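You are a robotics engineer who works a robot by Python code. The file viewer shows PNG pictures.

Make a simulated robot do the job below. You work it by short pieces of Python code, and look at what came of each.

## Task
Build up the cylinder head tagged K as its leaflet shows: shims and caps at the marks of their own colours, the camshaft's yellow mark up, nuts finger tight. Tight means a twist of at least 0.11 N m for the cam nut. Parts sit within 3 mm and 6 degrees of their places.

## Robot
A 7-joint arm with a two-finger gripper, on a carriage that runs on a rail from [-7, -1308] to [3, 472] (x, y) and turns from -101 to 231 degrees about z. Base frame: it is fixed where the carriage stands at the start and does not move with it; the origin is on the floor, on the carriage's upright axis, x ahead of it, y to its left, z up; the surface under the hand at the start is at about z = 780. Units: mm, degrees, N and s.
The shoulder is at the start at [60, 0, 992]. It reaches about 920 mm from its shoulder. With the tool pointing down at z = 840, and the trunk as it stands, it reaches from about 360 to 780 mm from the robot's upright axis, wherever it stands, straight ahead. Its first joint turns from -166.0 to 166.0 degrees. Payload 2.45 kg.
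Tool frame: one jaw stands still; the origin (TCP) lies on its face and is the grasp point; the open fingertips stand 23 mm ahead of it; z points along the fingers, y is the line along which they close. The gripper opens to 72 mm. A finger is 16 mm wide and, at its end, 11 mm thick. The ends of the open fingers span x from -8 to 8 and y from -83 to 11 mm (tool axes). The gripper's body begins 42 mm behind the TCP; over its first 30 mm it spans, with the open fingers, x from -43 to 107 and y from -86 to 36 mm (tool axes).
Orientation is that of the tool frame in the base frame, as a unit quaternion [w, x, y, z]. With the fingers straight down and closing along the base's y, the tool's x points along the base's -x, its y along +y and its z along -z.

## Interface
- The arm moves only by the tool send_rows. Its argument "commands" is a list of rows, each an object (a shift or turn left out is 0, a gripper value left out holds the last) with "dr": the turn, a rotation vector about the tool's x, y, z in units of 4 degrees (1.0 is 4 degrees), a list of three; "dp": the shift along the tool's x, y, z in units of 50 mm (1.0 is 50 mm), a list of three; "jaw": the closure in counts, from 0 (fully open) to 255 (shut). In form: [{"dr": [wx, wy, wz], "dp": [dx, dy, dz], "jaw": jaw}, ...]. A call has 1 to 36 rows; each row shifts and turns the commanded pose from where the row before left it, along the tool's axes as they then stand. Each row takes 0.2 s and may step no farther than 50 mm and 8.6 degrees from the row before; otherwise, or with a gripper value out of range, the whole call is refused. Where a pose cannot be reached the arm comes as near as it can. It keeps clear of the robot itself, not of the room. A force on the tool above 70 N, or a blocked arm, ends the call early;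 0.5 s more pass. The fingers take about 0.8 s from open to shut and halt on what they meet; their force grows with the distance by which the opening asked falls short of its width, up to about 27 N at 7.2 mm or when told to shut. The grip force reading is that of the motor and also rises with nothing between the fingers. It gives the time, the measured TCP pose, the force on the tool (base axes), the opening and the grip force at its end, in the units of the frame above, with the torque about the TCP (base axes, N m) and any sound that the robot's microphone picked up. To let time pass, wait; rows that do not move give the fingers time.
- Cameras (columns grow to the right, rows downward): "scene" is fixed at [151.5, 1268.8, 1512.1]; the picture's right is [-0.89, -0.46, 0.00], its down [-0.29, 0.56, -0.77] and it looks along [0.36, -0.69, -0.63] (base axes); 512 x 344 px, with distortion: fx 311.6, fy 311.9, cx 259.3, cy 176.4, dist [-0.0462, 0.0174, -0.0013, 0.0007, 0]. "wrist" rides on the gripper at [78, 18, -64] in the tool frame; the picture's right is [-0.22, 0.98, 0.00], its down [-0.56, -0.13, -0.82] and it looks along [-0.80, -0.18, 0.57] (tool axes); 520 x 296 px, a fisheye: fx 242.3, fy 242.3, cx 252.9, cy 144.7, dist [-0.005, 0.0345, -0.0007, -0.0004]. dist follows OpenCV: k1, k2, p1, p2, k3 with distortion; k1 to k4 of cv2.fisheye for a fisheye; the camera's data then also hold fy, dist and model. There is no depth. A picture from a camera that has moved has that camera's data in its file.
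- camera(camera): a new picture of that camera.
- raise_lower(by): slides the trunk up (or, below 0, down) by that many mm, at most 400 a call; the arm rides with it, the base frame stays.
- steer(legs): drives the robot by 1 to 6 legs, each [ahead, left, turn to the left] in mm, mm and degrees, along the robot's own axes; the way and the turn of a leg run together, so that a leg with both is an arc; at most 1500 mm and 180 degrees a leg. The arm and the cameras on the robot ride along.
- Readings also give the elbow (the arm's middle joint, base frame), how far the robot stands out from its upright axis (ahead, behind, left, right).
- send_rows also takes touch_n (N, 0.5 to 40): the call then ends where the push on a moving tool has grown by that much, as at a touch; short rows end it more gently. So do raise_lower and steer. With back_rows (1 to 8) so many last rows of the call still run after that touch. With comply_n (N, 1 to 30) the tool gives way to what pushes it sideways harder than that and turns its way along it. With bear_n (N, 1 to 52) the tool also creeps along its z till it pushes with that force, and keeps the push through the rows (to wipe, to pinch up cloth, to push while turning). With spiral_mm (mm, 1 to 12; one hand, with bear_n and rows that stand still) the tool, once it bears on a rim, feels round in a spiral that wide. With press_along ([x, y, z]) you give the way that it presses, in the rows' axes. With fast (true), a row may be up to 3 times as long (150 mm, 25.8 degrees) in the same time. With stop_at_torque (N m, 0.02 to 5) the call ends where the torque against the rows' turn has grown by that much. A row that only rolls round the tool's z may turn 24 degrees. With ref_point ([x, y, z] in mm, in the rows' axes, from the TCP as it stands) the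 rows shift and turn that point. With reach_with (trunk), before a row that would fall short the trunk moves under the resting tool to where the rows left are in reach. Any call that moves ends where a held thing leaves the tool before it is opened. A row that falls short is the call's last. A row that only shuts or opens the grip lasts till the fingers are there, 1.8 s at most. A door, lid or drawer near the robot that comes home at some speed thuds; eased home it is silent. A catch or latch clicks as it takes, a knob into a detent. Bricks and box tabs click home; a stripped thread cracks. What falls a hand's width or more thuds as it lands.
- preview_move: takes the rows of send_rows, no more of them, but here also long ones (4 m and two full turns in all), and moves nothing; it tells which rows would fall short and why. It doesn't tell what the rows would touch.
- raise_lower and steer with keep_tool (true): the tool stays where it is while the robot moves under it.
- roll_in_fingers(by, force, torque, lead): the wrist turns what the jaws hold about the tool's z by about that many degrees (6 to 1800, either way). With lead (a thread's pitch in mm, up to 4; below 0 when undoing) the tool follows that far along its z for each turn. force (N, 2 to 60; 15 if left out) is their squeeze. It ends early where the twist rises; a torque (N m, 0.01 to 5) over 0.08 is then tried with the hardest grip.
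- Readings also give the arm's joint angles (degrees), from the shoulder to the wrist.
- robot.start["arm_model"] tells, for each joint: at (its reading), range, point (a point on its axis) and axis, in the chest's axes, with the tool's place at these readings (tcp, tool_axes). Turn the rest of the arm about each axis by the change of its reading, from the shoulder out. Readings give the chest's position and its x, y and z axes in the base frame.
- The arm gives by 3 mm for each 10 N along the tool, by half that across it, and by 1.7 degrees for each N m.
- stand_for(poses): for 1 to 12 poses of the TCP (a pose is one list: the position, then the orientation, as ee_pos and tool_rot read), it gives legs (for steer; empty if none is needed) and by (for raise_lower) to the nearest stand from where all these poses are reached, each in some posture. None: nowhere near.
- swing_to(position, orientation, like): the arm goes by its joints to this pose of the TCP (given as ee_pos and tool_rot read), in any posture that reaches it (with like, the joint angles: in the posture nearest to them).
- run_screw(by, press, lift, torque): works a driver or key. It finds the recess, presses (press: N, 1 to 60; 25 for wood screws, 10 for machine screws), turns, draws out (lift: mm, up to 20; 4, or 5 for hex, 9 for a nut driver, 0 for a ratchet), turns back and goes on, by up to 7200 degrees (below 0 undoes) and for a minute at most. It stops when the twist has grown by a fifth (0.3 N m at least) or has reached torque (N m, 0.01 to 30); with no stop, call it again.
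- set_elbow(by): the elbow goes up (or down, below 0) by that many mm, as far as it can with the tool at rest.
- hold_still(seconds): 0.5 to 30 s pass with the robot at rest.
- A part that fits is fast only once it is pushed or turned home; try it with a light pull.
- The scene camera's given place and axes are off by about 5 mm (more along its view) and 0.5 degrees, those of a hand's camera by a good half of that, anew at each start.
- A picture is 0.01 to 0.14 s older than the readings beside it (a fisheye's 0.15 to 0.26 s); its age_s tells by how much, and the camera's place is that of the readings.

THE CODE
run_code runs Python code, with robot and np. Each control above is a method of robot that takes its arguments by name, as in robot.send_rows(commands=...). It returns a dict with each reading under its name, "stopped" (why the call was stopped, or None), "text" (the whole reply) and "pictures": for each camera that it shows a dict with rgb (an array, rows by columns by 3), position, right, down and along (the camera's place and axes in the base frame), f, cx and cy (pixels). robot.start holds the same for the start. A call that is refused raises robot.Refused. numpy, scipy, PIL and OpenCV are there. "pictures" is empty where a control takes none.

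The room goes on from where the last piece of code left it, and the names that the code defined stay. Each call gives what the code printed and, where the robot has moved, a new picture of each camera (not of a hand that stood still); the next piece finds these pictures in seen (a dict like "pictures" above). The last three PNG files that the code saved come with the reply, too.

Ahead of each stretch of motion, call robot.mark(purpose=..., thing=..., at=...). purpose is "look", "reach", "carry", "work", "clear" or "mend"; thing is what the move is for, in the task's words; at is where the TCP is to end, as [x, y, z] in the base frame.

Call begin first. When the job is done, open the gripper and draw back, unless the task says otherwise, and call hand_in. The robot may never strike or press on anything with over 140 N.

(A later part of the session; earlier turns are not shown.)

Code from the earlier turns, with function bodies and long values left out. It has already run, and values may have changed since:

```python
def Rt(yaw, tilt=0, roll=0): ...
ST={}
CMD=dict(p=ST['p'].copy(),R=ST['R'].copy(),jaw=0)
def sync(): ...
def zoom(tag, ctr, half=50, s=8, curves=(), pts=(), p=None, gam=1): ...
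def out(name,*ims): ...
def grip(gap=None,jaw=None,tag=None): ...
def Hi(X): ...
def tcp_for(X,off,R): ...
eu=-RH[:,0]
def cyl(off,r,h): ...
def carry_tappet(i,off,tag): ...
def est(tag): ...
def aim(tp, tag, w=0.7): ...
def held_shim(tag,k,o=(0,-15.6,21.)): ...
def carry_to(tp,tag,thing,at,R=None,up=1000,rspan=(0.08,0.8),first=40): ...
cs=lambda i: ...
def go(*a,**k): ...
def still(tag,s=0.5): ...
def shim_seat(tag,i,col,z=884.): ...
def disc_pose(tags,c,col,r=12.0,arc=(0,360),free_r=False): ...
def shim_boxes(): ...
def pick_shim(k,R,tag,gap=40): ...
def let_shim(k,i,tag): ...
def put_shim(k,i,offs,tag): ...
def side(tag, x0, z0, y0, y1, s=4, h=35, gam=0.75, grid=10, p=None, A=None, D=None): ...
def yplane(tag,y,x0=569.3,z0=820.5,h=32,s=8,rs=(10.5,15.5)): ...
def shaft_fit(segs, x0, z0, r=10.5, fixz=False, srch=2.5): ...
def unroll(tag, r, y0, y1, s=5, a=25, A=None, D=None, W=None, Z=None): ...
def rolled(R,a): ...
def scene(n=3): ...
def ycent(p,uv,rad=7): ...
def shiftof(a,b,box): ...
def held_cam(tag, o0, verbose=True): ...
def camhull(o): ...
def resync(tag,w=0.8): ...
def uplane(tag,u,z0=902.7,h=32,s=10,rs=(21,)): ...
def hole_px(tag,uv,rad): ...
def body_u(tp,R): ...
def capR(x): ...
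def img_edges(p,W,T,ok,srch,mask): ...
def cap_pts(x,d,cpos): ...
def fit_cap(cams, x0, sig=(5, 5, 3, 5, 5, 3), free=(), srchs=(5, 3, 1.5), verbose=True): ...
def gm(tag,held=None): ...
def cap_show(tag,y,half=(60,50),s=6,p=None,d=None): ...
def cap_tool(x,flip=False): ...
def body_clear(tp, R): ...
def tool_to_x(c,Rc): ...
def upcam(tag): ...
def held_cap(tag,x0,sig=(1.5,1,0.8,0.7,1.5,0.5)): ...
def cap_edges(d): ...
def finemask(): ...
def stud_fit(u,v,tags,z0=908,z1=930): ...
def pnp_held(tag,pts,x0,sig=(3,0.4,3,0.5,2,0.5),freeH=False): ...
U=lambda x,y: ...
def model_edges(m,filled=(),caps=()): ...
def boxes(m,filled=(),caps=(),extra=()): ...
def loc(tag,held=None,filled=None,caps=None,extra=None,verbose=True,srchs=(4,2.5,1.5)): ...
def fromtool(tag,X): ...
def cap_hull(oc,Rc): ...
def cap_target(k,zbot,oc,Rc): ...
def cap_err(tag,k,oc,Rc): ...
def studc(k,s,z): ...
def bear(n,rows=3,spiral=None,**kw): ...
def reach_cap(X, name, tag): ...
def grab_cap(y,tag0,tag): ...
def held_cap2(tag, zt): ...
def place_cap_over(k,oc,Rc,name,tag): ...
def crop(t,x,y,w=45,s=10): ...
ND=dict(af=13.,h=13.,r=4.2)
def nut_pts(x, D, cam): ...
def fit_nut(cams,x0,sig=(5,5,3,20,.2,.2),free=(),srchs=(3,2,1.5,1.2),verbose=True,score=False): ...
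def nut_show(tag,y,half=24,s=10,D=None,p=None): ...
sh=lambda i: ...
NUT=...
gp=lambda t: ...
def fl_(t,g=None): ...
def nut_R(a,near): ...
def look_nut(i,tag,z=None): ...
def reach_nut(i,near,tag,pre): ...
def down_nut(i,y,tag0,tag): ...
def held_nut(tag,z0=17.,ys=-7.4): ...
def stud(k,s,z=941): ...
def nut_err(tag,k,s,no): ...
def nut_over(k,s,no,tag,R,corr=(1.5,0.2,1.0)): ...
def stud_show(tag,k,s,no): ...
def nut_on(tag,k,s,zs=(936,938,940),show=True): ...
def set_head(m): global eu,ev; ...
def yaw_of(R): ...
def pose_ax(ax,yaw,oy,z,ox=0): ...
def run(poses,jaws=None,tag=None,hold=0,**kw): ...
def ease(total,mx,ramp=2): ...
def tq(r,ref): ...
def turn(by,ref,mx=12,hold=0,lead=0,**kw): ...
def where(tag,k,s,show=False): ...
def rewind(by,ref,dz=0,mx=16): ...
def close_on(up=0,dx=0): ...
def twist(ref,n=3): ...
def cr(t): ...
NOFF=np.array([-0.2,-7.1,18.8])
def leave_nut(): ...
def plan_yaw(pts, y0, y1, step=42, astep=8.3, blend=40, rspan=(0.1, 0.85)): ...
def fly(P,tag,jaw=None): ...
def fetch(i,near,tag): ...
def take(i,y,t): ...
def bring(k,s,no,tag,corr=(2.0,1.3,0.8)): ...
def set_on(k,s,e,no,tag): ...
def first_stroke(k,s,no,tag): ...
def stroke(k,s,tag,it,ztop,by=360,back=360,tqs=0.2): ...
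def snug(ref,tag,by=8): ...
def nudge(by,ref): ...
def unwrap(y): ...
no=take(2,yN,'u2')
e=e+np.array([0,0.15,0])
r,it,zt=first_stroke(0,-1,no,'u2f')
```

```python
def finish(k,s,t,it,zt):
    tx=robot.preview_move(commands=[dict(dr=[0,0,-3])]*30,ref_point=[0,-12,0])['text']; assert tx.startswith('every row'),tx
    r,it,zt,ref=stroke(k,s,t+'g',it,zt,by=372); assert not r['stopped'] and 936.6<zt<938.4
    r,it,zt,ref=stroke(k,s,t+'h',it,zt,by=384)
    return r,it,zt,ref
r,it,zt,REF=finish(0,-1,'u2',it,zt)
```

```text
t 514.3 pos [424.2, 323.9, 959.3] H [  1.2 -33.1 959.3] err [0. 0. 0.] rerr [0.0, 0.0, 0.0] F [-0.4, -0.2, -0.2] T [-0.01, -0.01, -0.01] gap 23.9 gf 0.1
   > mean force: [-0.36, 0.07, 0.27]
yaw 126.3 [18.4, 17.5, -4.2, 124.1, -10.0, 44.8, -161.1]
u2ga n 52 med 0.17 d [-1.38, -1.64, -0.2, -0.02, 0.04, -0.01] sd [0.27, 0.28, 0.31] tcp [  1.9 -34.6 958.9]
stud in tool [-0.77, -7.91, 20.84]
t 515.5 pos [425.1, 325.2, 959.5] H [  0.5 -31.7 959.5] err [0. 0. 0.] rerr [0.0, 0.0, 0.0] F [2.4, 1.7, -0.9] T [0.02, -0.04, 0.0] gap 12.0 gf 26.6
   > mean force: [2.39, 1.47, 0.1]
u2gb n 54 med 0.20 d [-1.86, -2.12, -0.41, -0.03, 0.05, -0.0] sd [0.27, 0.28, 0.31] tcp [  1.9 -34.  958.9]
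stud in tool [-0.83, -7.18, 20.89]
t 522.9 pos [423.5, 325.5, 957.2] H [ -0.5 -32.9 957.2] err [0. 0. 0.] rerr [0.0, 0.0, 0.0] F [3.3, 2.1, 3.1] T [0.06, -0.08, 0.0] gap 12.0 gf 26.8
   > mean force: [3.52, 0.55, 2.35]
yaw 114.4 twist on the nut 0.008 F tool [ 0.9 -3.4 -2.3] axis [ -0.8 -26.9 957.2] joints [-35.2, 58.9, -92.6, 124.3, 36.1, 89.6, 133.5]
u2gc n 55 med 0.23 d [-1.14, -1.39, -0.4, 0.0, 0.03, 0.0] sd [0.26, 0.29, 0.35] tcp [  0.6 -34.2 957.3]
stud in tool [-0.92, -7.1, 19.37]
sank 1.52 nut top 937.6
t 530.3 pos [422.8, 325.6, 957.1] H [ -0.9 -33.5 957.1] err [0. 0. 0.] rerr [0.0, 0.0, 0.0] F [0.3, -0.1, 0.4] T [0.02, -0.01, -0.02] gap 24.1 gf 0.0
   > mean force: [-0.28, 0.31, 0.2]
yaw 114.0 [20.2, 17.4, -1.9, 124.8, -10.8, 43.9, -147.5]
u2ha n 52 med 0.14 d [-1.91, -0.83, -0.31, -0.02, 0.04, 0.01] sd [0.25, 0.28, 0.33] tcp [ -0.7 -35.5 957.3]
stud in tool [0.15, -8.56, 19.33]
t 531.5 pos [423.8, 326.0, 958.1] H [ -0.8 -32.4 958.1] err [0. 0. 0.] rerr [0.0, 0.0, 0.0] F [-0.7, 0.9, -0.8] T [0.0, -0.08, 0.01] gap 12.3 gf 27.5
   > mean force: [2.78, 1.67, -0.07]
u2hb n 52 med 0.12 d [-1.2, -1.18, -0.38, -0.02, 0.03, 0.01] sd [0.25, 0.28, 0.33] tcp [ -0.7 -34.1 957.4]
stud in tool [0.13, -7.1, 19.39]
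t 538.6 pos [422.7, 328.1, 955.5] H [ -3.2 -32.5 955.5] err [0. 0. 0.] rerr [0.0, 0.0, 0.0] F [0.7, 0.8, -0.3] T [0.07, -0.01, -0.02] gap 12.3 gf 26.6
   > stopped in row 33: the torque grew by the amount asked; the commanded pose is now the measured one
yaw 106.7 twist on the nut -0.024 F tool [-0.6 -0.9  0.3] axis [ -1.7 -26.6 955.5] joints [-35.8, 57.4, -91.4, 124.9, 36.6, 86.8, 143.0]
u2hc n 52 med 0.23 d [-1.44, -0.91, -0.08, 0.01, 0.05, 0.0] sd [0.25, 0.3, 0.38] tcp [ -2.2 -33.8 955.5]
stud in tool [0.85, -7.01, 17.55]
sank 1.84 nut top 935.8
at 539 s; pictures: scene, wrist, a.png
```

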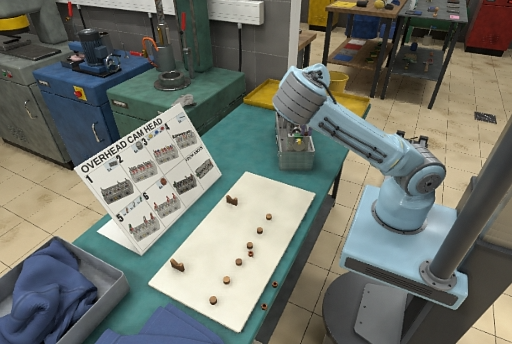

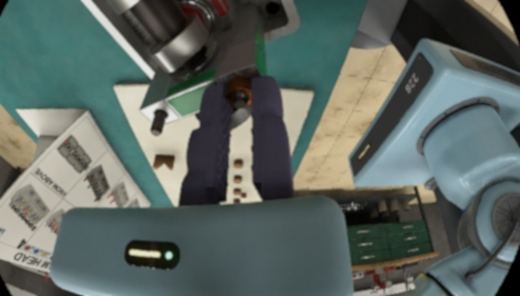

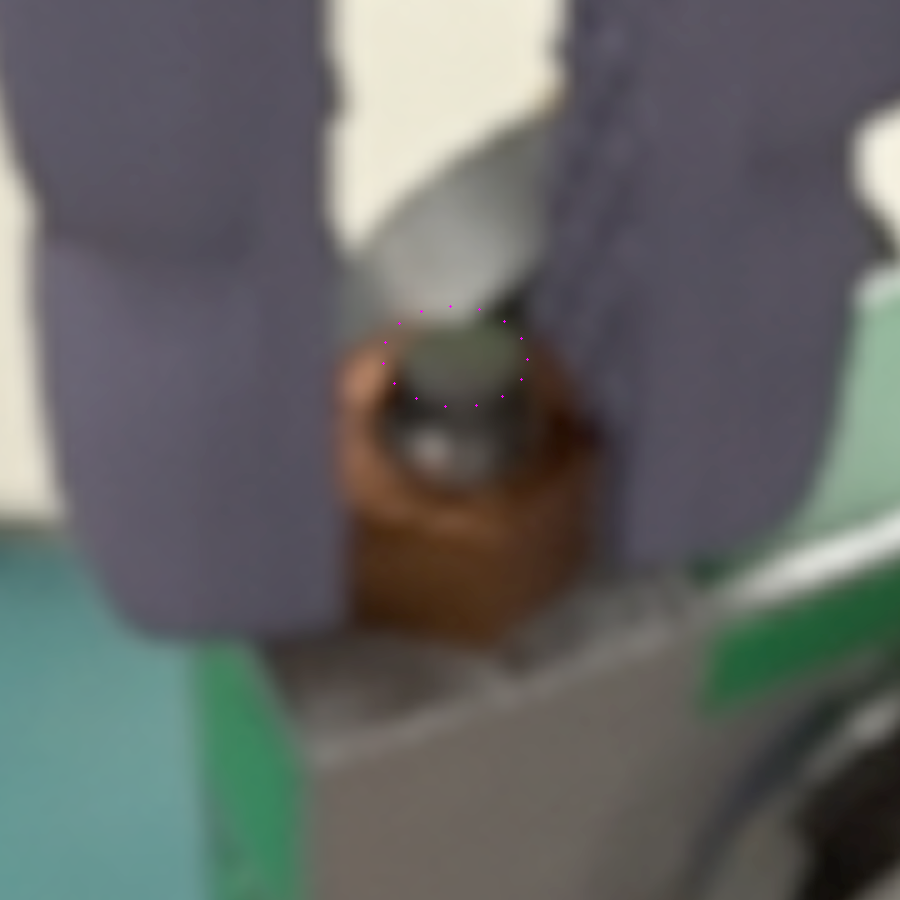

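```python
snug(REF,'u2s',10)
```

```text
t 539.5 pos [422.5, 328.4, 955.5] H [ -3.6 -32.5 955.5] err [0. 0. 0.] rerr [0.0, 0.0, 0.0] F [-0.9, 0.1, -0.4] T [0.01, 0.03, 0.25] gap 12.7 gf 27.2
twist [0.249, 0.188, 0.192] mean 0.210 gap 12.7 yaw 97.5
at 540 s; pictures: scene, wrist, a.png
```

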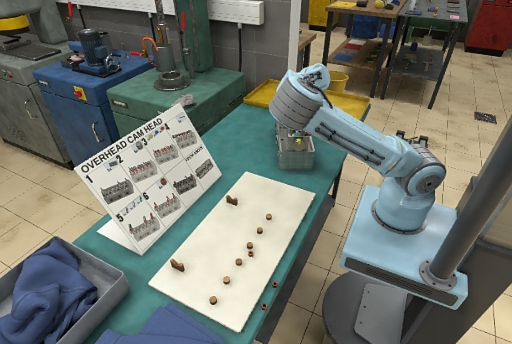

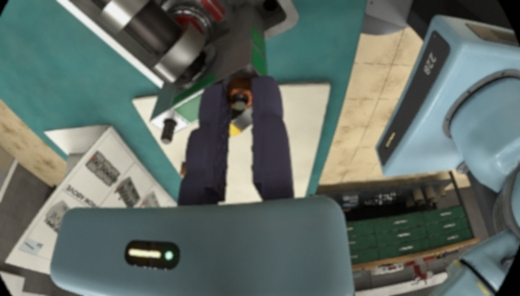

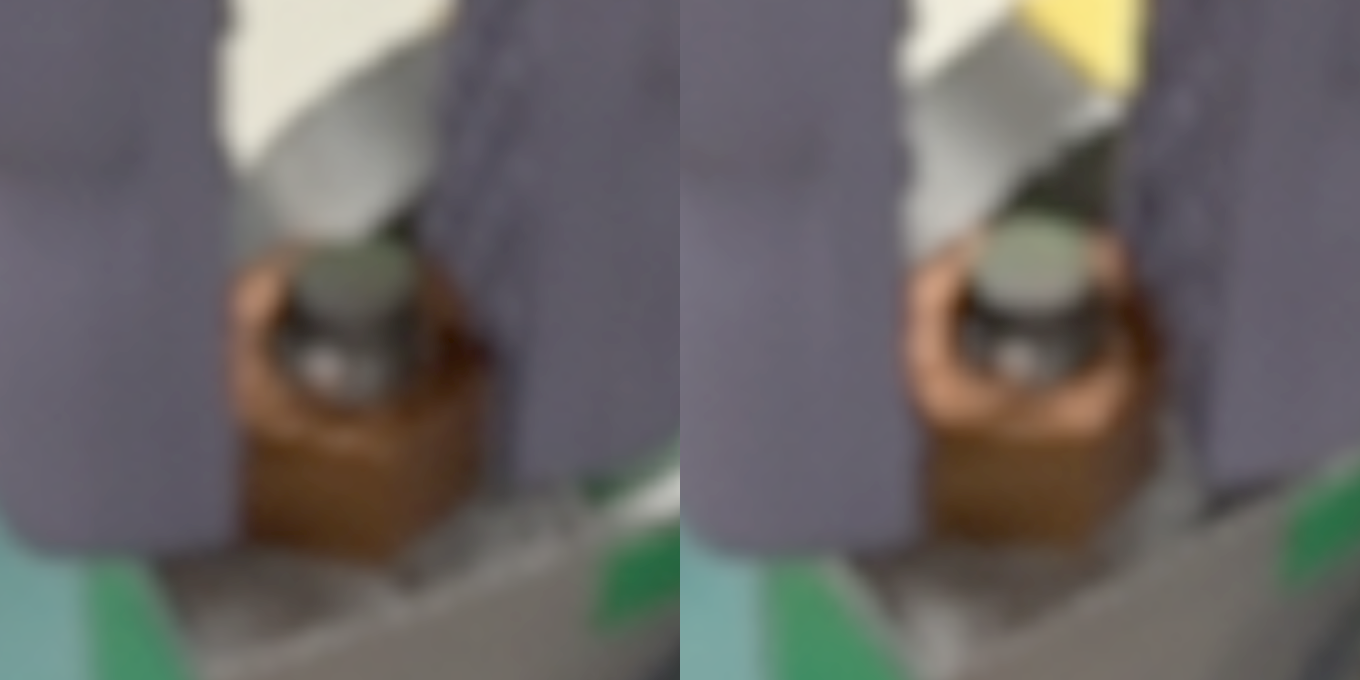

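```python
yN=fetch(3,-81,'u3a'); print(ST['r']['elbow'])
```

```text
t 540.7 pos [423.2, 328.2, 956.2] H [ -3.1 -32.  956.2] err [ 0.7 -0.2  0.7] rerr [0.07, 0.25, -0.73] F [-0.8, -0.3, -0.8] T [-0.01, 0.02, -0.01] gap 21.9 gf 0.2
   > mean force: [-0.64, 0.18, -0.09]
t 541.6 pos [419.7, 326.5, 972.2] H [ -3.2 -35.9 972.2] err [-0.3 -1.6  0.7] rerr [-0.01, 0.16, -0.73] F [-0.7, -0.4, -0.3] T [0.01, 0.02, 0.01] gap 21.9 gf 0.0
29 rows: every row is in reach
t 548.1 pos [429.9, 789.0, 842.5] H [-409.   186.3  842.5] err [5.9 0.1 1.8] rerr [0.07, 0.09, -0.63] F [0.2, 0.5, -0.1] T [0.01, 0.03, 0.02] gap 21.9 gf 0.0
   > mean force: [-0.01, 0.17, -0.23]
yaw -82.1 joints [-72.4, 49.5, -45.9, 109.4, 37.7, 51.8, 65.6] [180.0, -320.0]
nut 3 [412.88, 788.67, 797.9, 8.4] score 44.7 in tool [  1.8 -16.2  44.3]
[183.7, 772.4, 1237.7]
at 548 s; pictures: scene, wrist, a.png
```

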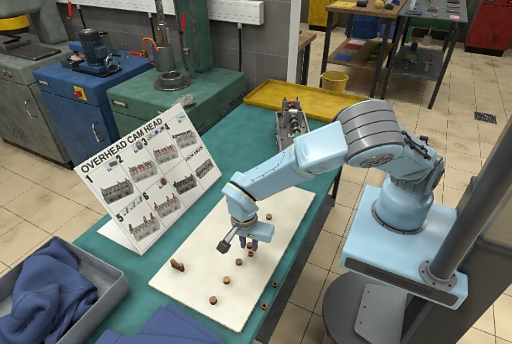

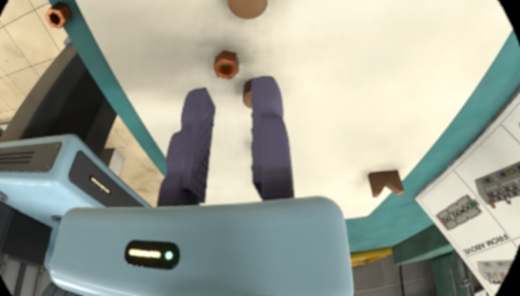

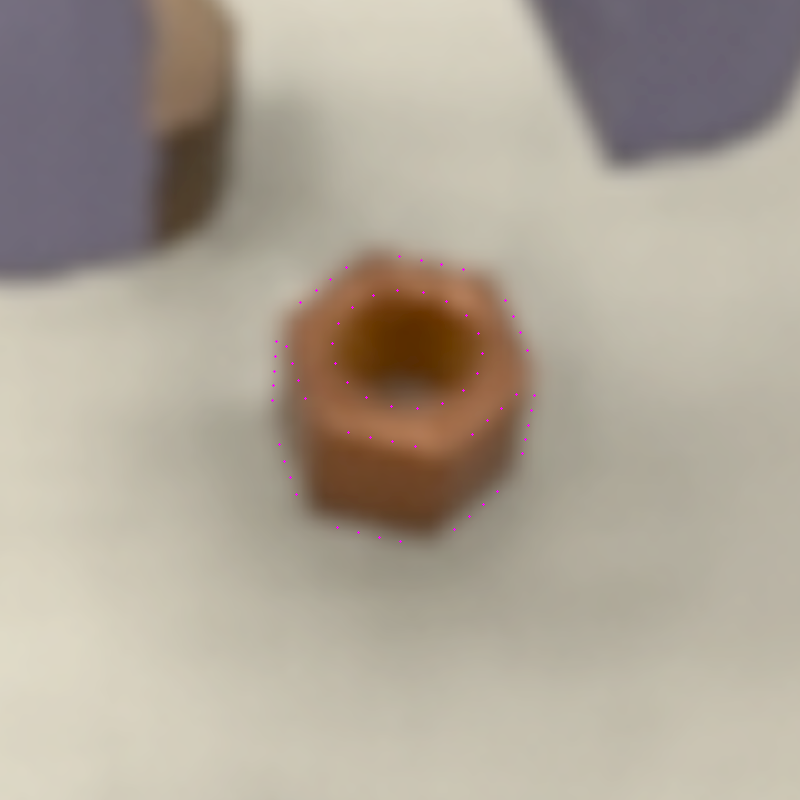

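```python
def leave_nut():
    p=CMD['p'].copy(); robot.mark(purpose='clear',thing='nut',at=(p+[0,0,35]).tolist())
    grip(gap=22); sync(); p=CMD['p']+CMD['R'][:,1]*2.5
    return [p+[0,0,2],p+[0,0,16]]
resync('u3a',0.6)
no=take(3,yN,'u3')
```

```text
t 550.0 pos [422.7, 789.4, 817.2] H [-412.6  180.   817.2] err [ 1.  -0.8  0.5] rerr [-0.01, 0.16, -0.12] F [0.2, 0.0, 0.7] T [0.0, -0.01, -0.01] gap 21.9 gf 0.0
   > mean force: [0.08, 0.07, 0.05]
nut 3 [413.72, 788.47, 797.97, 7.9] score 31.2 in tool [ 0.1 -8.4 19.2]
t 551.2 pos [422.7, 789.4, 817.2] H [-412.6  180.   817.2] err [ 0.7 -0.5  0.3] rerr [-0.01, 0.16, -0.12] F [0.3, -0.3, 0.0] T [-0.01, -0.01, -0.03] gap 11.7 gf 26.9
   > mean force: [-0.06, -0.21, -0.07]
held nut: by height [-0.01, -6.87, 19.19] by side [0.41, -6.75, 18.74] angles [30.4 -0.1  0.9] score 28.8
held at [0.24, -6.75, 18.92]
at 551 s; pictures: scene, wrist, a.png
```

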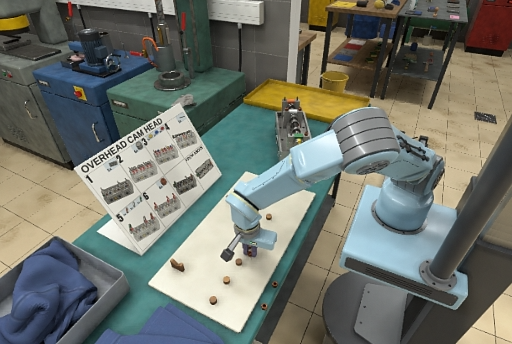

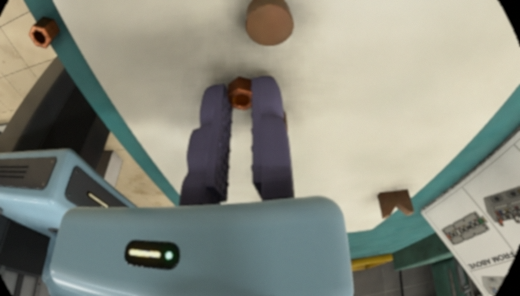

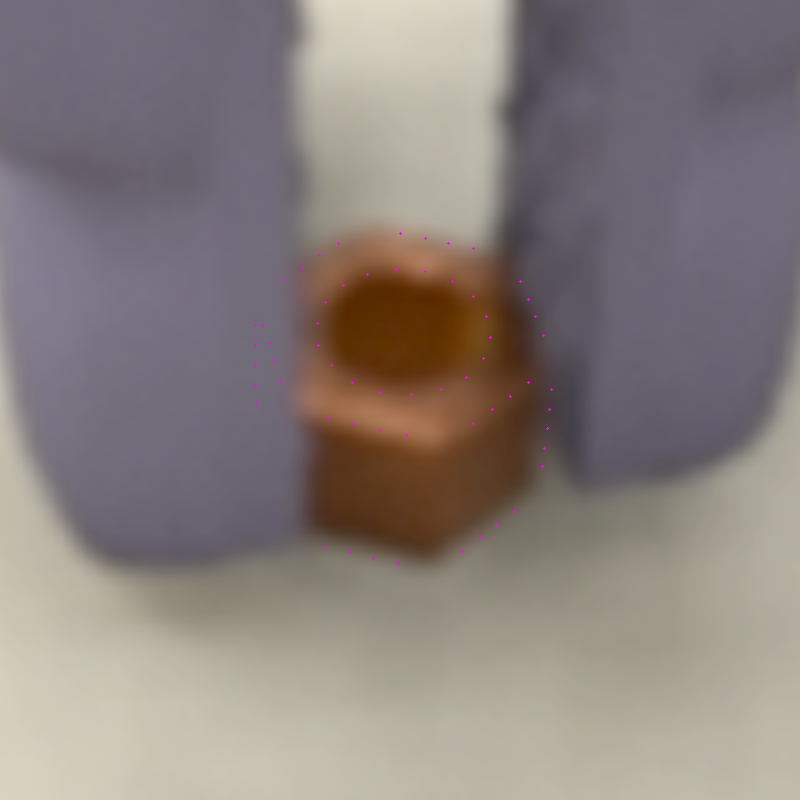

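```python
def bring(k,s,no,tag,corr=(1.8,1.5,0.3),extra=0):
    S=stud(k,s,946.5); yaw=round(113+31+extra+np.degrees(np.arctan2(S[1]-468,S[0]-3))); R=Rt(yaw)
    tp=tcp_for(S,no+[0,0,ND['h']],R)+corr; p=CMD['p']
    robot.mark(purpose='carry',thing='nut',at=(tp-[0,0,16]).tolist())
    d=tp-p; d[2]=0; d/=np.linalg.norm(d); free=max(0,-Hi(p)[0]-130)
    pts=[p+[0,0,40],np.array([p[0],p[1],1000])+d*free*0.8,[tp[0],tp[1],1000],tp]
    fly(plan_yaw(pts,yaw_of(CMD['R']),yaw,step=44,blend=30,rspan=(0.04,0.95),astep=8.5),tag)
    loc(tag,cyl(no+[0,0,ND['h']],8,ND['h'])); e=nut_err(tag,k,s,no); stud_show(tag,k,s,no); return e
no[1]=-6.85
e=bring(0,1,no,'u3d',extra=-10)
```

```text
30 rows: every row is in reach
t 557.9 pos [474.5, 352.1, 975.0] H [ -0.6  24.6 975. ] err [ 1.8  1.2 -0.4] rerr [0.02, 0.26, 0.16] F [0.0, 0.4, -0.3] T [-0.02, -0.01, -0.01] gap 11.7 gf 27.1
   > mean force: [-0.47, -0.2, -0.62]
yaw 120.2 joints [3.8, 20.7, -15.1, 115.9, -6.1, 51.8, -156.9] [360.0, -60.0]
u3d n 47 med 0.12 d [-1.84, -1.16, 0.35, -0.04, 0.04, 0.01] sd [0.27, 0.29, 0.35] tcp [ -0.4  22.8 975.1]
nut bottom off stud (u,v), z [-0.47, 2.48, 946.43]
at 558 s; pictures: scene, wrist, a.png
```

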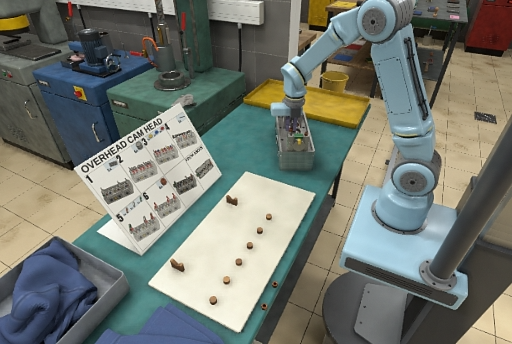

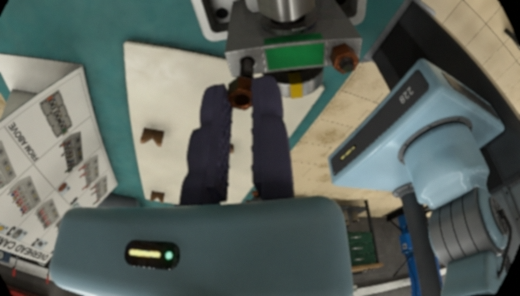

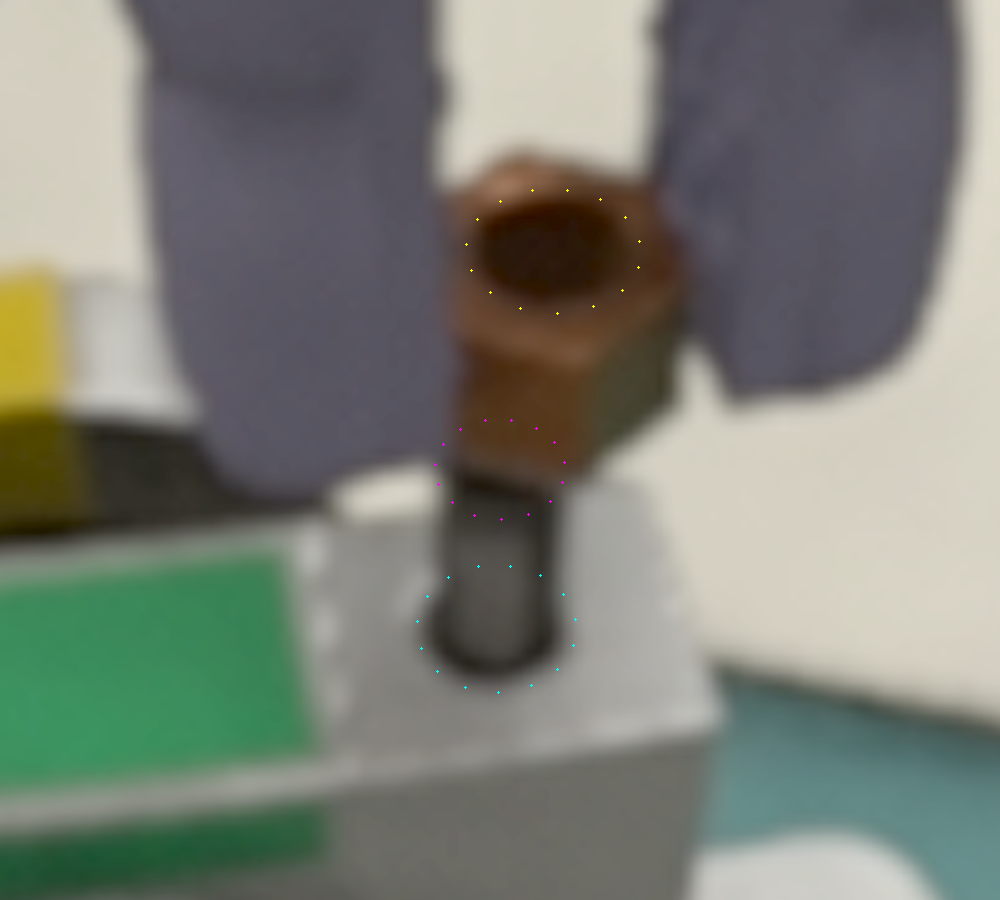

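```python
e2=set_on(0,1,e,no,'u3e')
if e2[2]<932 and np.hypot(*e2[:2])<1:
    r,it,zt=first_stroke(0,1,no,'u3f')
```

```text
t 559.5 pos [471.0, 349.8, 969.6] H [ -0.2  20.4 969.6] err [-0.3  0.  -0. ] rerr [0.02, 0.26, 0.16] F [1.0, 0.2, 0.4] T [0.02, -0.03, -0.02] gap 11.7 gf 26.8
   > stopped in row 5: the force on the tool changed by as much as was asked; the commanded pose now lies on the row's line, as far along as the tool got
bottom about 941.0
t 572.8 pos [472.4, 350.4, 958.6] H [ -0.1  21.9 958.6] err [  1.1   0.6 -11. ] rerr [0.4, -0.23, -0.26] F [-1.6, 3.5, -0.4] T [-0.04, 0.02, 0.03] gap 11.7 gf 26.3
   > mean force: [0.44, 0.25, 4.71]
   > the tool went since the first touch: [-0.1, 0.0, -0.5]
   > stopped in row 3: it sank and bears again, or is held from two sides; the commanded pose is now the measured one
u3e n 49 med 0.21 d [-1.55, -1.33, 0.73, -0.05, 0.02, 0.01] sd [0.25, 0.26, 0.27] tcp [  0.6  20.  959.9]
nut bottom off stud (u,v), z [0.58, -0.05, 931.22]
t 580.0 pos [472.6, 349.8, 958.7] H [  0.5  21.8 958.7] err [0. 0. 0.] rerr [0.0, 0.0, 0.0] F [-1.5, 1.8, 2.7] T [0.02, 0.01, 0.06] gap 11.7 gf 27.1
   > mean force: [-1.44, 1.63, 2.6]
yaw 119.7 twist on the nut 0.047 F tool [-2.1  0.4 -2.6] axis [  0.7  27.9 958.8] joints [-36.5, 68.7, -97.0, 117.3, 35.2, 104.8, 126.2]
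u3f n 52 med 0.22 d [-1.63, -1.66, -0.01, -0.07, 0.02, 0.01] sd [0.25, 0.27, 0.27] tcp [  0.8  20.  958.7]
stud in tool [-0.36, -6.9, 20.77]
nut top now 939.8
at 580 s; pictures: scene, wrist, a.png
```

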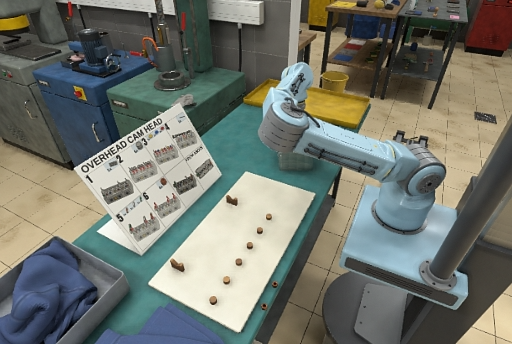

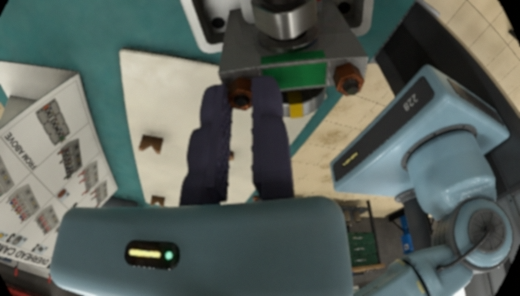

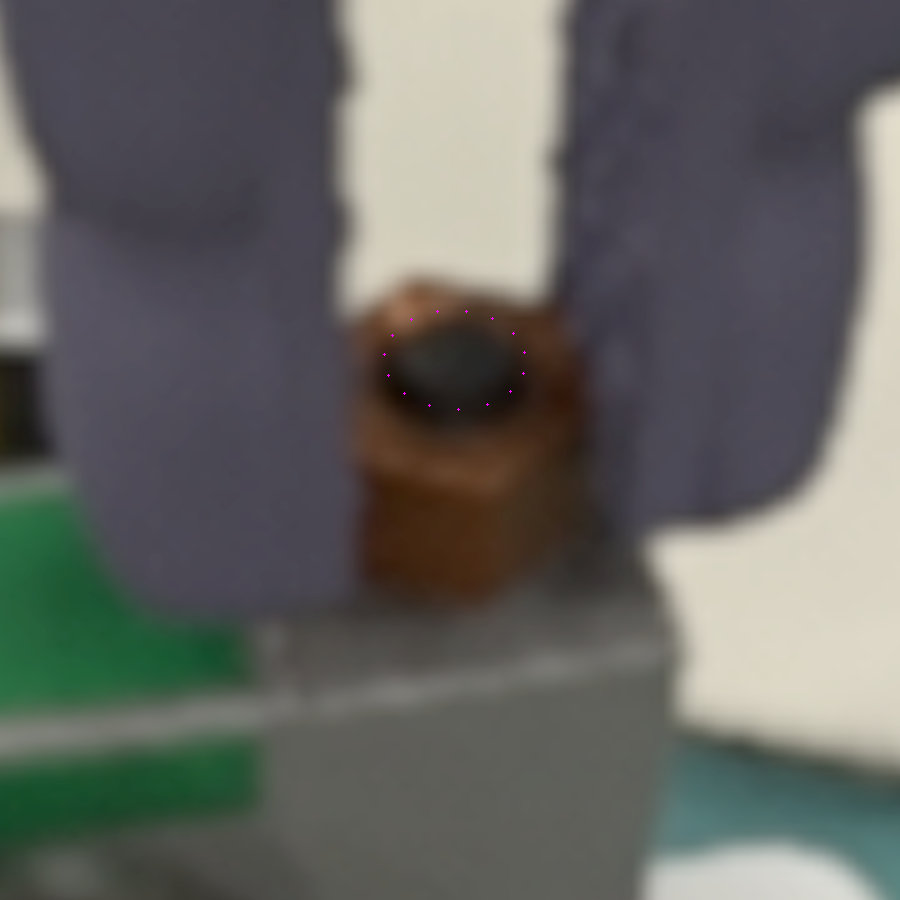

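```python
r,it,zt,REF=finish(0,1,'u3',it,939.1)
if r['stopped'] and 'torque' in r['stopped'] and zt<936.7: snug(REF,'u3s',10)
```

```text
t 586.8 pos [472.7, 349.6, 957.4] H [  0.8  21.8 957.4] err [0. 0. 0.] rerr [0.0, 0.0, 0.0] F [-0.1, 0.4, -0.4] T [-0.03, -0.02, 0.05] gap 24.2 gf 0.1
   > mean force: [-0.05, 0.14, -0.01]
yaw 119.4 [13.2, 21.6, -4.2, 117.3, -10.0, 48.0, -150.8]
u3ga n 54 med 0.15 d [-1.97, -1.56, 0.22, -0.06, 0.03, 0.01] sd [0.24, 0.25, 0.25] tcp [  1.1  19.5 958.1]
stud in tool [-0.79, -7.46, 20.11]
t 588.0 pos [473.2, 350.0, 957.4] H [  0.6  22.5 957.4] err [0. 0. 0.] rerr [0.0, 0.0, 0.0] F [1.4, 0.9, -0.3] T [0.04, -0.01, 0.01] gap 12.0 gf 26.6
   > mean force: [1.96, 0.76, 0.26]
u3gb n 53 med 0.20 d [-1.9, -1.62, 0.07, -0.05, 0.04, 0.01] sd [0.24, 0.27, 0.27] tcp [  1.1  20.2 957.9]
stud in tool [-0.8, -6.82, 19.97]
t 595.4 pos [471.1, 351.5, 956.9] H [ -1.7  21.3 956.9] err [0. 0. 0.] rerr [0.0, 0.0, 0.0] F [1.6, 2.5, 2.9] T [0.1, -0.04, 0.02] gap 12.0 gf 26.9
   > mean force: [2.29, 2.47, 2.52]
yaw 107.7 twist on the nut 0.012 F tool [-1.7 -3.  -2.5] axis [ -1.2  27.3 956.9] joints [-37.1, 65.0, -93.8, 117.7, 36.3, 98.6, 142.6]
u3gc n 32 med 0.13 d [-1.33, -1.13, -0.48, -0.04, 0.03, -0.01] sd [0.25, 0.33, 0.38] tcp [ -0.9  20.3 955.9]
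stud in tool [-0.23, -6.62, 18.0]
sank 1.97 nut top 937.1
t 602.5 pos [470.5, 350.2, 956.4] H [ -0.8  20.2 956.4] err [0. 0. 0.] rerr [0.0, 0.0, 0.0] F [0.9, 0.2, -0.5] T [0.03, -0.02, -0.01] gap 23.9 gf 0.2
   > mean force: [-0.03, -0.18, 0.24]
yaw 107.6 [16.6, 21.4, 0.0, 117.9, -11.8, 47.0, -136.6]
u3ha n 34 med 0.22 d [-1.41, -1.03, -0.57, -0.03, 0.03, -0.0] sd [0.26, 0.33, 0.39] tcp [ -0.3  18.3 956.3]
stud in tool [-1.13, -8.56, 18.33]
t 603.7 pos [472.6, 350.5, 957.3] H [ -0.1  22.2 957.3] err [0. 0. 0.] rerr [0.0, 0.0, 0.0] F [0.1, 1.5, 0.1] T [0.05, 0.03, 0.02] gap 12.0 gf 26.8
   > mean force: [1.98, 1.22, 0.31]
u3hb n 34 med 0.18 d [-1.56, -1.09, -0.26, -0.03, 0.03, 0.0] sd [0.26, 0.29, 0.34] tcp [  0.1  19.8 956.5]
stud in tool [-1.33, -6.9, 18.6]
t 610.8 pos [471.2, 351.3, 956.4] H [ -1.4  21.3 956.4] err [0. 0. 0.] rerr [0.0, 0.0, 0.0] F [0.0, 1.3, 0.2] T [0.07, -0.02, -0.05] gap 12.6 gf 27.3
   > stopped in row 33: the torque grew by the amount asked; the commanded pose is now the measured one
yaw 100.5 twist on the nut -0.057 F tool [-1.3 -0.2 -0.2] axis [ -0.8  27.4 956.5] joints [-37.2, 61.9, -91.1, 117.9, 36.7, 93.9, 153.3]
u3hc n 25 med 0.19 d [-1.67, -0.74, -1.71, -0.04, 0.05, -0.01] sd [0.25, 0.29, 0.37] tcp [ -2.1  20.2 954.3]
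stud in tool [0.09, -6.9, 16.43]
sank 2.18 nut top 935.0
t 611.8 pos [471.4, 353.1, 955.3] H [ -3.   22.3 955.3] err [0. 0. 0.] rerr [0.0, 0.0, 0.0] F [0.1, 0.7, -0.4] T [0.01, 0.04, 0.23] gap 12.8 gf 27.4
twist [0.226, 0.225, 0.095] mean 0.182 gap 12.8 yaw 91.0
at 612 s; pictures: scene, wrist, a.png
```

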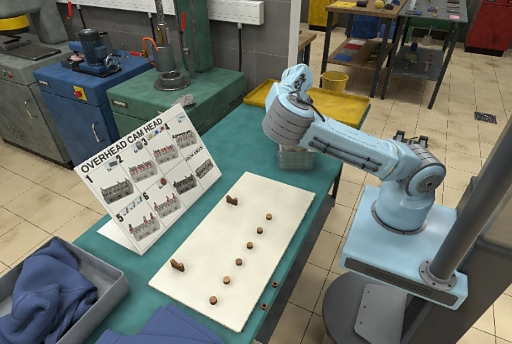

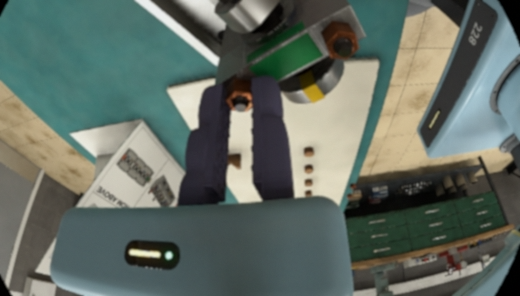

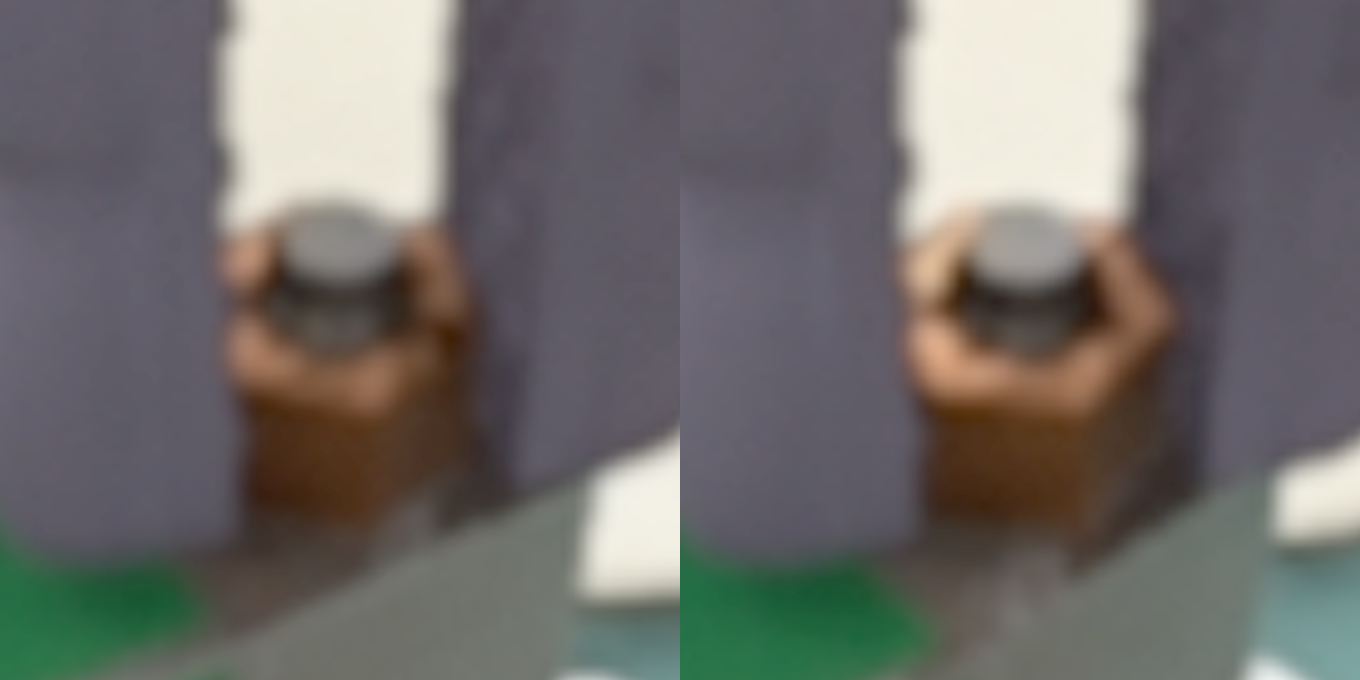

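```python
ims=[]
for t in ('t6c','s4c'):
    cv=[np.array([[x,y,788.3] for y in np.arange(810,940,3.)]) for x in (330,335,340,345)]
    i=4 if t=='t6c' else 5
    ims.append(zoom(t,NUT[i][:3]+[15,0,0],(60,50),6,cv,gam=0.8))
out('a.png',*ims)
```

```text
at 612 s; pictures: a.png
```

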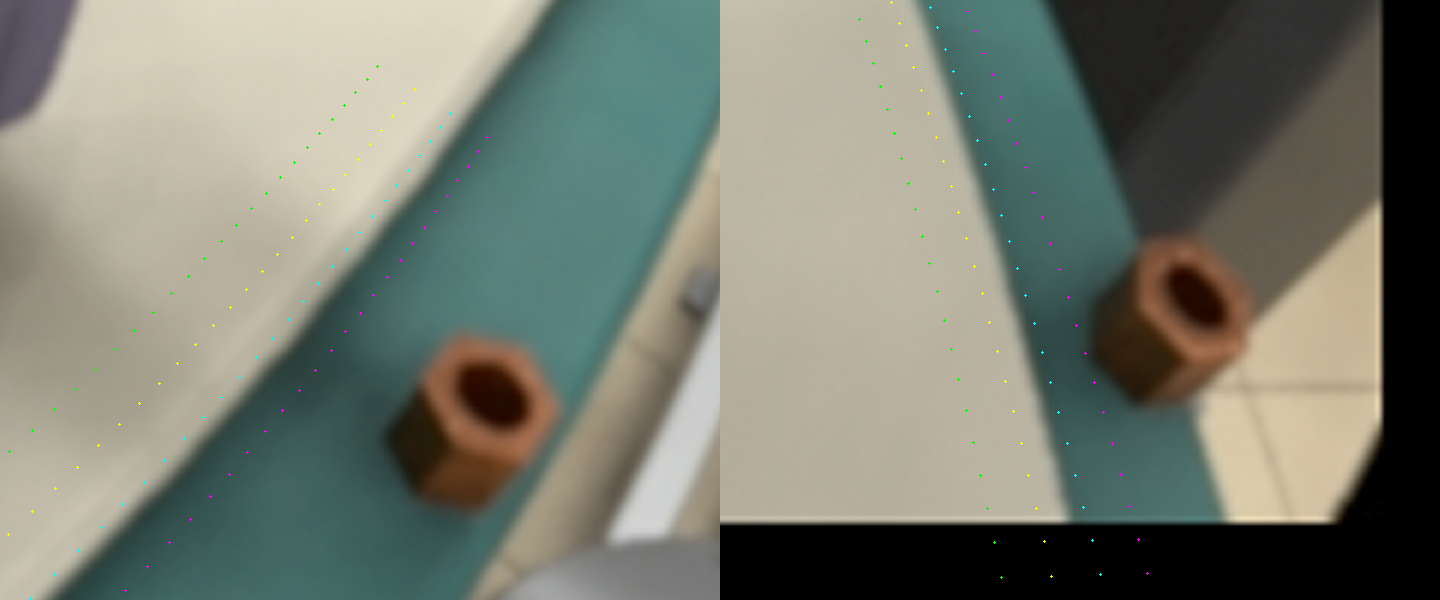

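```python
NUT[4][3]=3
def fetch(i,near,tag):
    y0=unwrap(yaw_of(CMD['R'])); R,yaw=nut_R(NUT[i][3],near); tp=tcp_for(NUT[i][:3]-[0,0,0.6],NOFF+[0,-3,0],R)
    pre=leave_nut(); go(pre,None,step=10,blend=2,bias=0); p=CMD['p']; y0=y0+((yaw_of(CMD['R'])-y0+180)%360-180)
    robot.mark(purpose='reach',thing='nut',at=tp.tolist())
    d=tp-p; d[2]=0; d/=np.linalg.norm(d); s=max(0,(Hi(p)[0]+90)/max(0.3,-d@eu))
    pts=[[p[0],p[1],990],np.array([p[0],p[1],990])+d*s,tp+[0,0,70],tp+[0,0,26]]
    fly(plan_yaw(pts,y0,yaw,rspan=(0.0,0.97),astep=8.5),tag)
    return look_nut(i,tag,NUT[i][2]-0.6)
yN=fetch(4,-27,'u4a'); print(ST['r']['elbow'])
```

```text
t 613.0 pos [470.9, 353.0, 955.3] H [ -3.1  21.8 955.3] err [-0.5 -0.1  0. ] rerr [0.08, 0.08, -0.81] F [-1.9, -0.6, 0.4] T [-0.01, 0.04, 0.03] gap 22.0 gf 0.1
   > mean force: [-0.77, 0.43, 0.17]
t 613.8 pos [468.1, 352.0, 971.6] H [ -3.5  18.8 971.6] err [-0.3 -1.   0.3] rerr [-0.24, -0.08, 0.16] F [-0.6, -0.3, -1.2] T [-0.01, 0.04, -0.01] gap 22.0 gf 0.1
33 rows: every row is in reach
t 621.1 pos [318.5, 849.3, 832.1] H [-513.8  115.2  832.1] err [-1.6 -2.1 -1.1] rerr [-0.08, -0.33, 0.18] F [-0.9, -0.2, 0.3] T [-0.01, 0.01, 0.01] gap 22.0 gf 0.0
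   > mean force: [-0.04, 0.02, -0.16]
yaw -26.8 joints [-83.3, 45.0, -37.4, 115.4, 36.3, 41.2, 30.3] [220.0, -290.0]
nut 4 [314.11, 840.16, 788.32, -9.33] score 33.9 in tool [ -0.2 -10.7  43.8]
[118.6, 771.9, 1259.6]
at 621 s; pictures: scene, wrist, a.png
```

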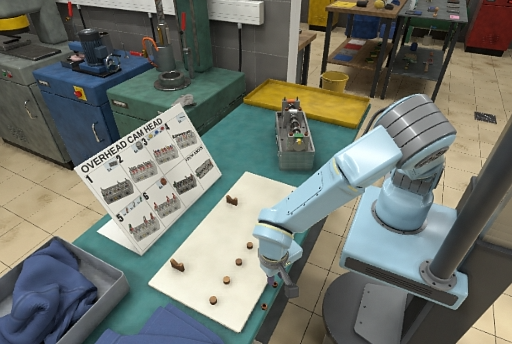

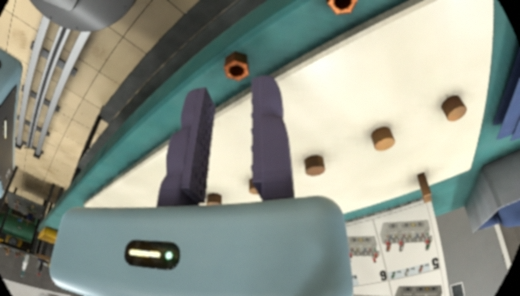

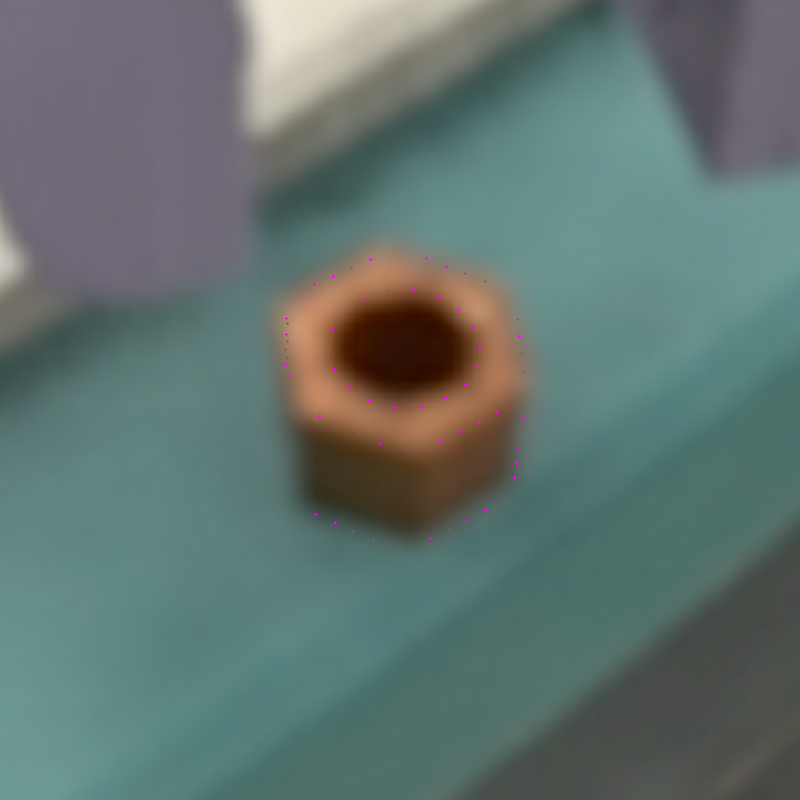

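```python
yN=look_nut(4,'u4a',789.1); yN[3]=2
no=take(4,yN,'u4')
```

```text
nut 4 [313.76, 840.51, 789.0, -10.09] score 34.8 in tool [  0.3 -10.5  43.1]
t 622.6 pos [317.5, 847.1, 807.6] H [-512.3  113.3  807.6] err [-0.3 -1.4 -0.2] rerr [-0.19, 0.17, 0.23] F [-0.2, -1.0, -0.2] T [0.04, 0.0, 0.01] gap 22.0 gf 0.0
   > mean force: [0.04, 0.06, 0.32]
nut 4 [313.61, 840.72, 788.9, -2.52] score 28.4 in tool [ 0.1 -7.5 18.4]
t 623.8 pos [317.6, 847.1, 807.6] H [-512.3  113.3  807.6] err [-0.1 -0.9 -0.1] rerr [-0.19, 0.17, 0.23] F [-0.6, 0.4, -0.3] T [-0.03, -0.05, -0.01] gap 12.1 gf 26.6
   > mean force: [-0.03, -0.18, 0.04]
held nut: by height [-0.28, -6.4, 18.48] by side [-2.2, -6.95, 20.49] angles [30.2 -0.3 -0.3] score 30.1
held at [-1.43, -6.95, 19.69]
at 624 s; pictures: scene, wrist, a.png
```

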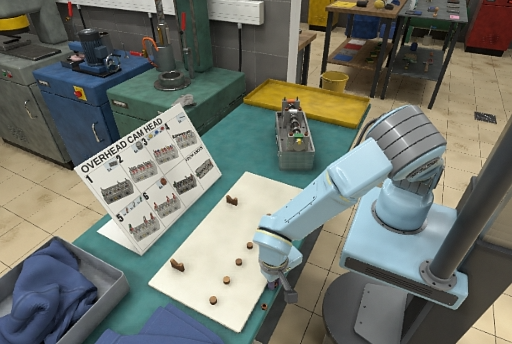

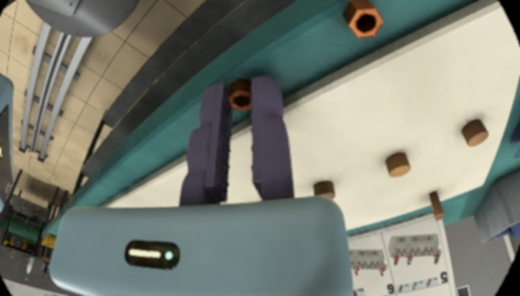

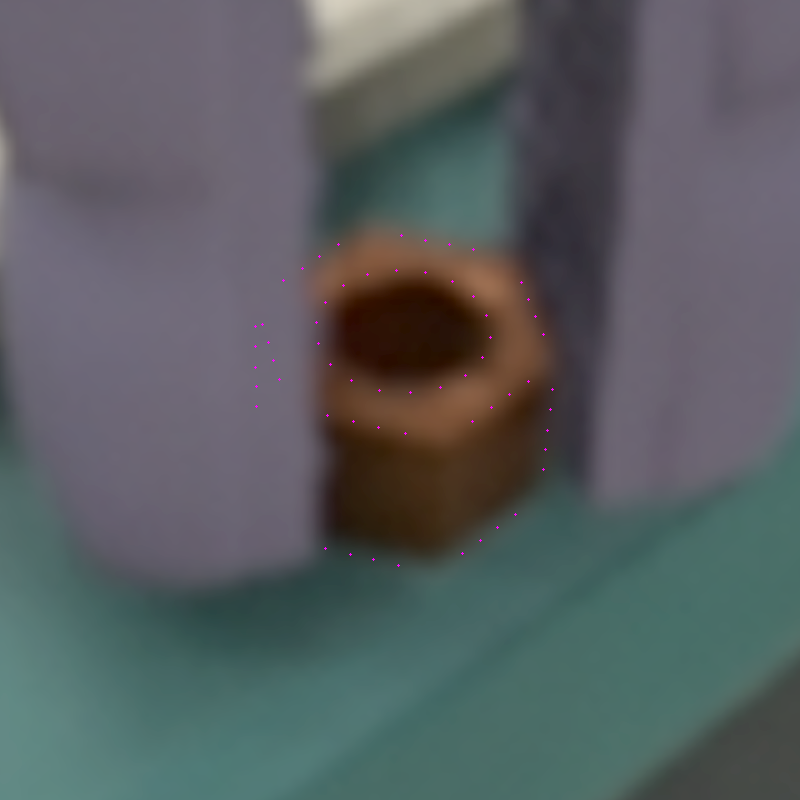

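```python
no=np.array([-1.1,-6.9,19.3])
e=bring(3,-1,no,'u4d',extra=3)
import shutil; shutil.copy('a.png','b.png'); X,Py=held_nut('u4d',19.0,-6.95)
```

```text
24 rows: every row is in reach
t 629.3 pos [559.3, 72.9, 975.4] H [286.2 -28.8 975.4] err [ 2.   2.5 -0.4] rerr [0.03, 0.25, -0.24] F [0.7, -0.2, -0.5] T [0.0, 0.0, -0.01] gap 12.1 gf 27.2
   > mean force: [-0.22, -0.03, -0.3]
yaw 111.8 joints [41.0, 46.8, 4.4, 65.9, -26.3, 80.0, -170.9] [360.0, -10.0]
u4d n 133 med 0.17 d [-2.39, -1.18, -0.56, 0.0, 0.01, 0.1] sd [0.25, 0.24, 0.37] tcp [286.7 -31.2 975. ]
nut bottom off stud (u,v), z [-1.57, 2.54, 946.0]
held nut: by height [-0.71, -6.67, 19.02] by side [-1.67, -6.95, 20.03] angles [29.4 -0.1 -0.3] score 30.4
at 629 s; pictures: scene, wrist, b.png, a.png
```

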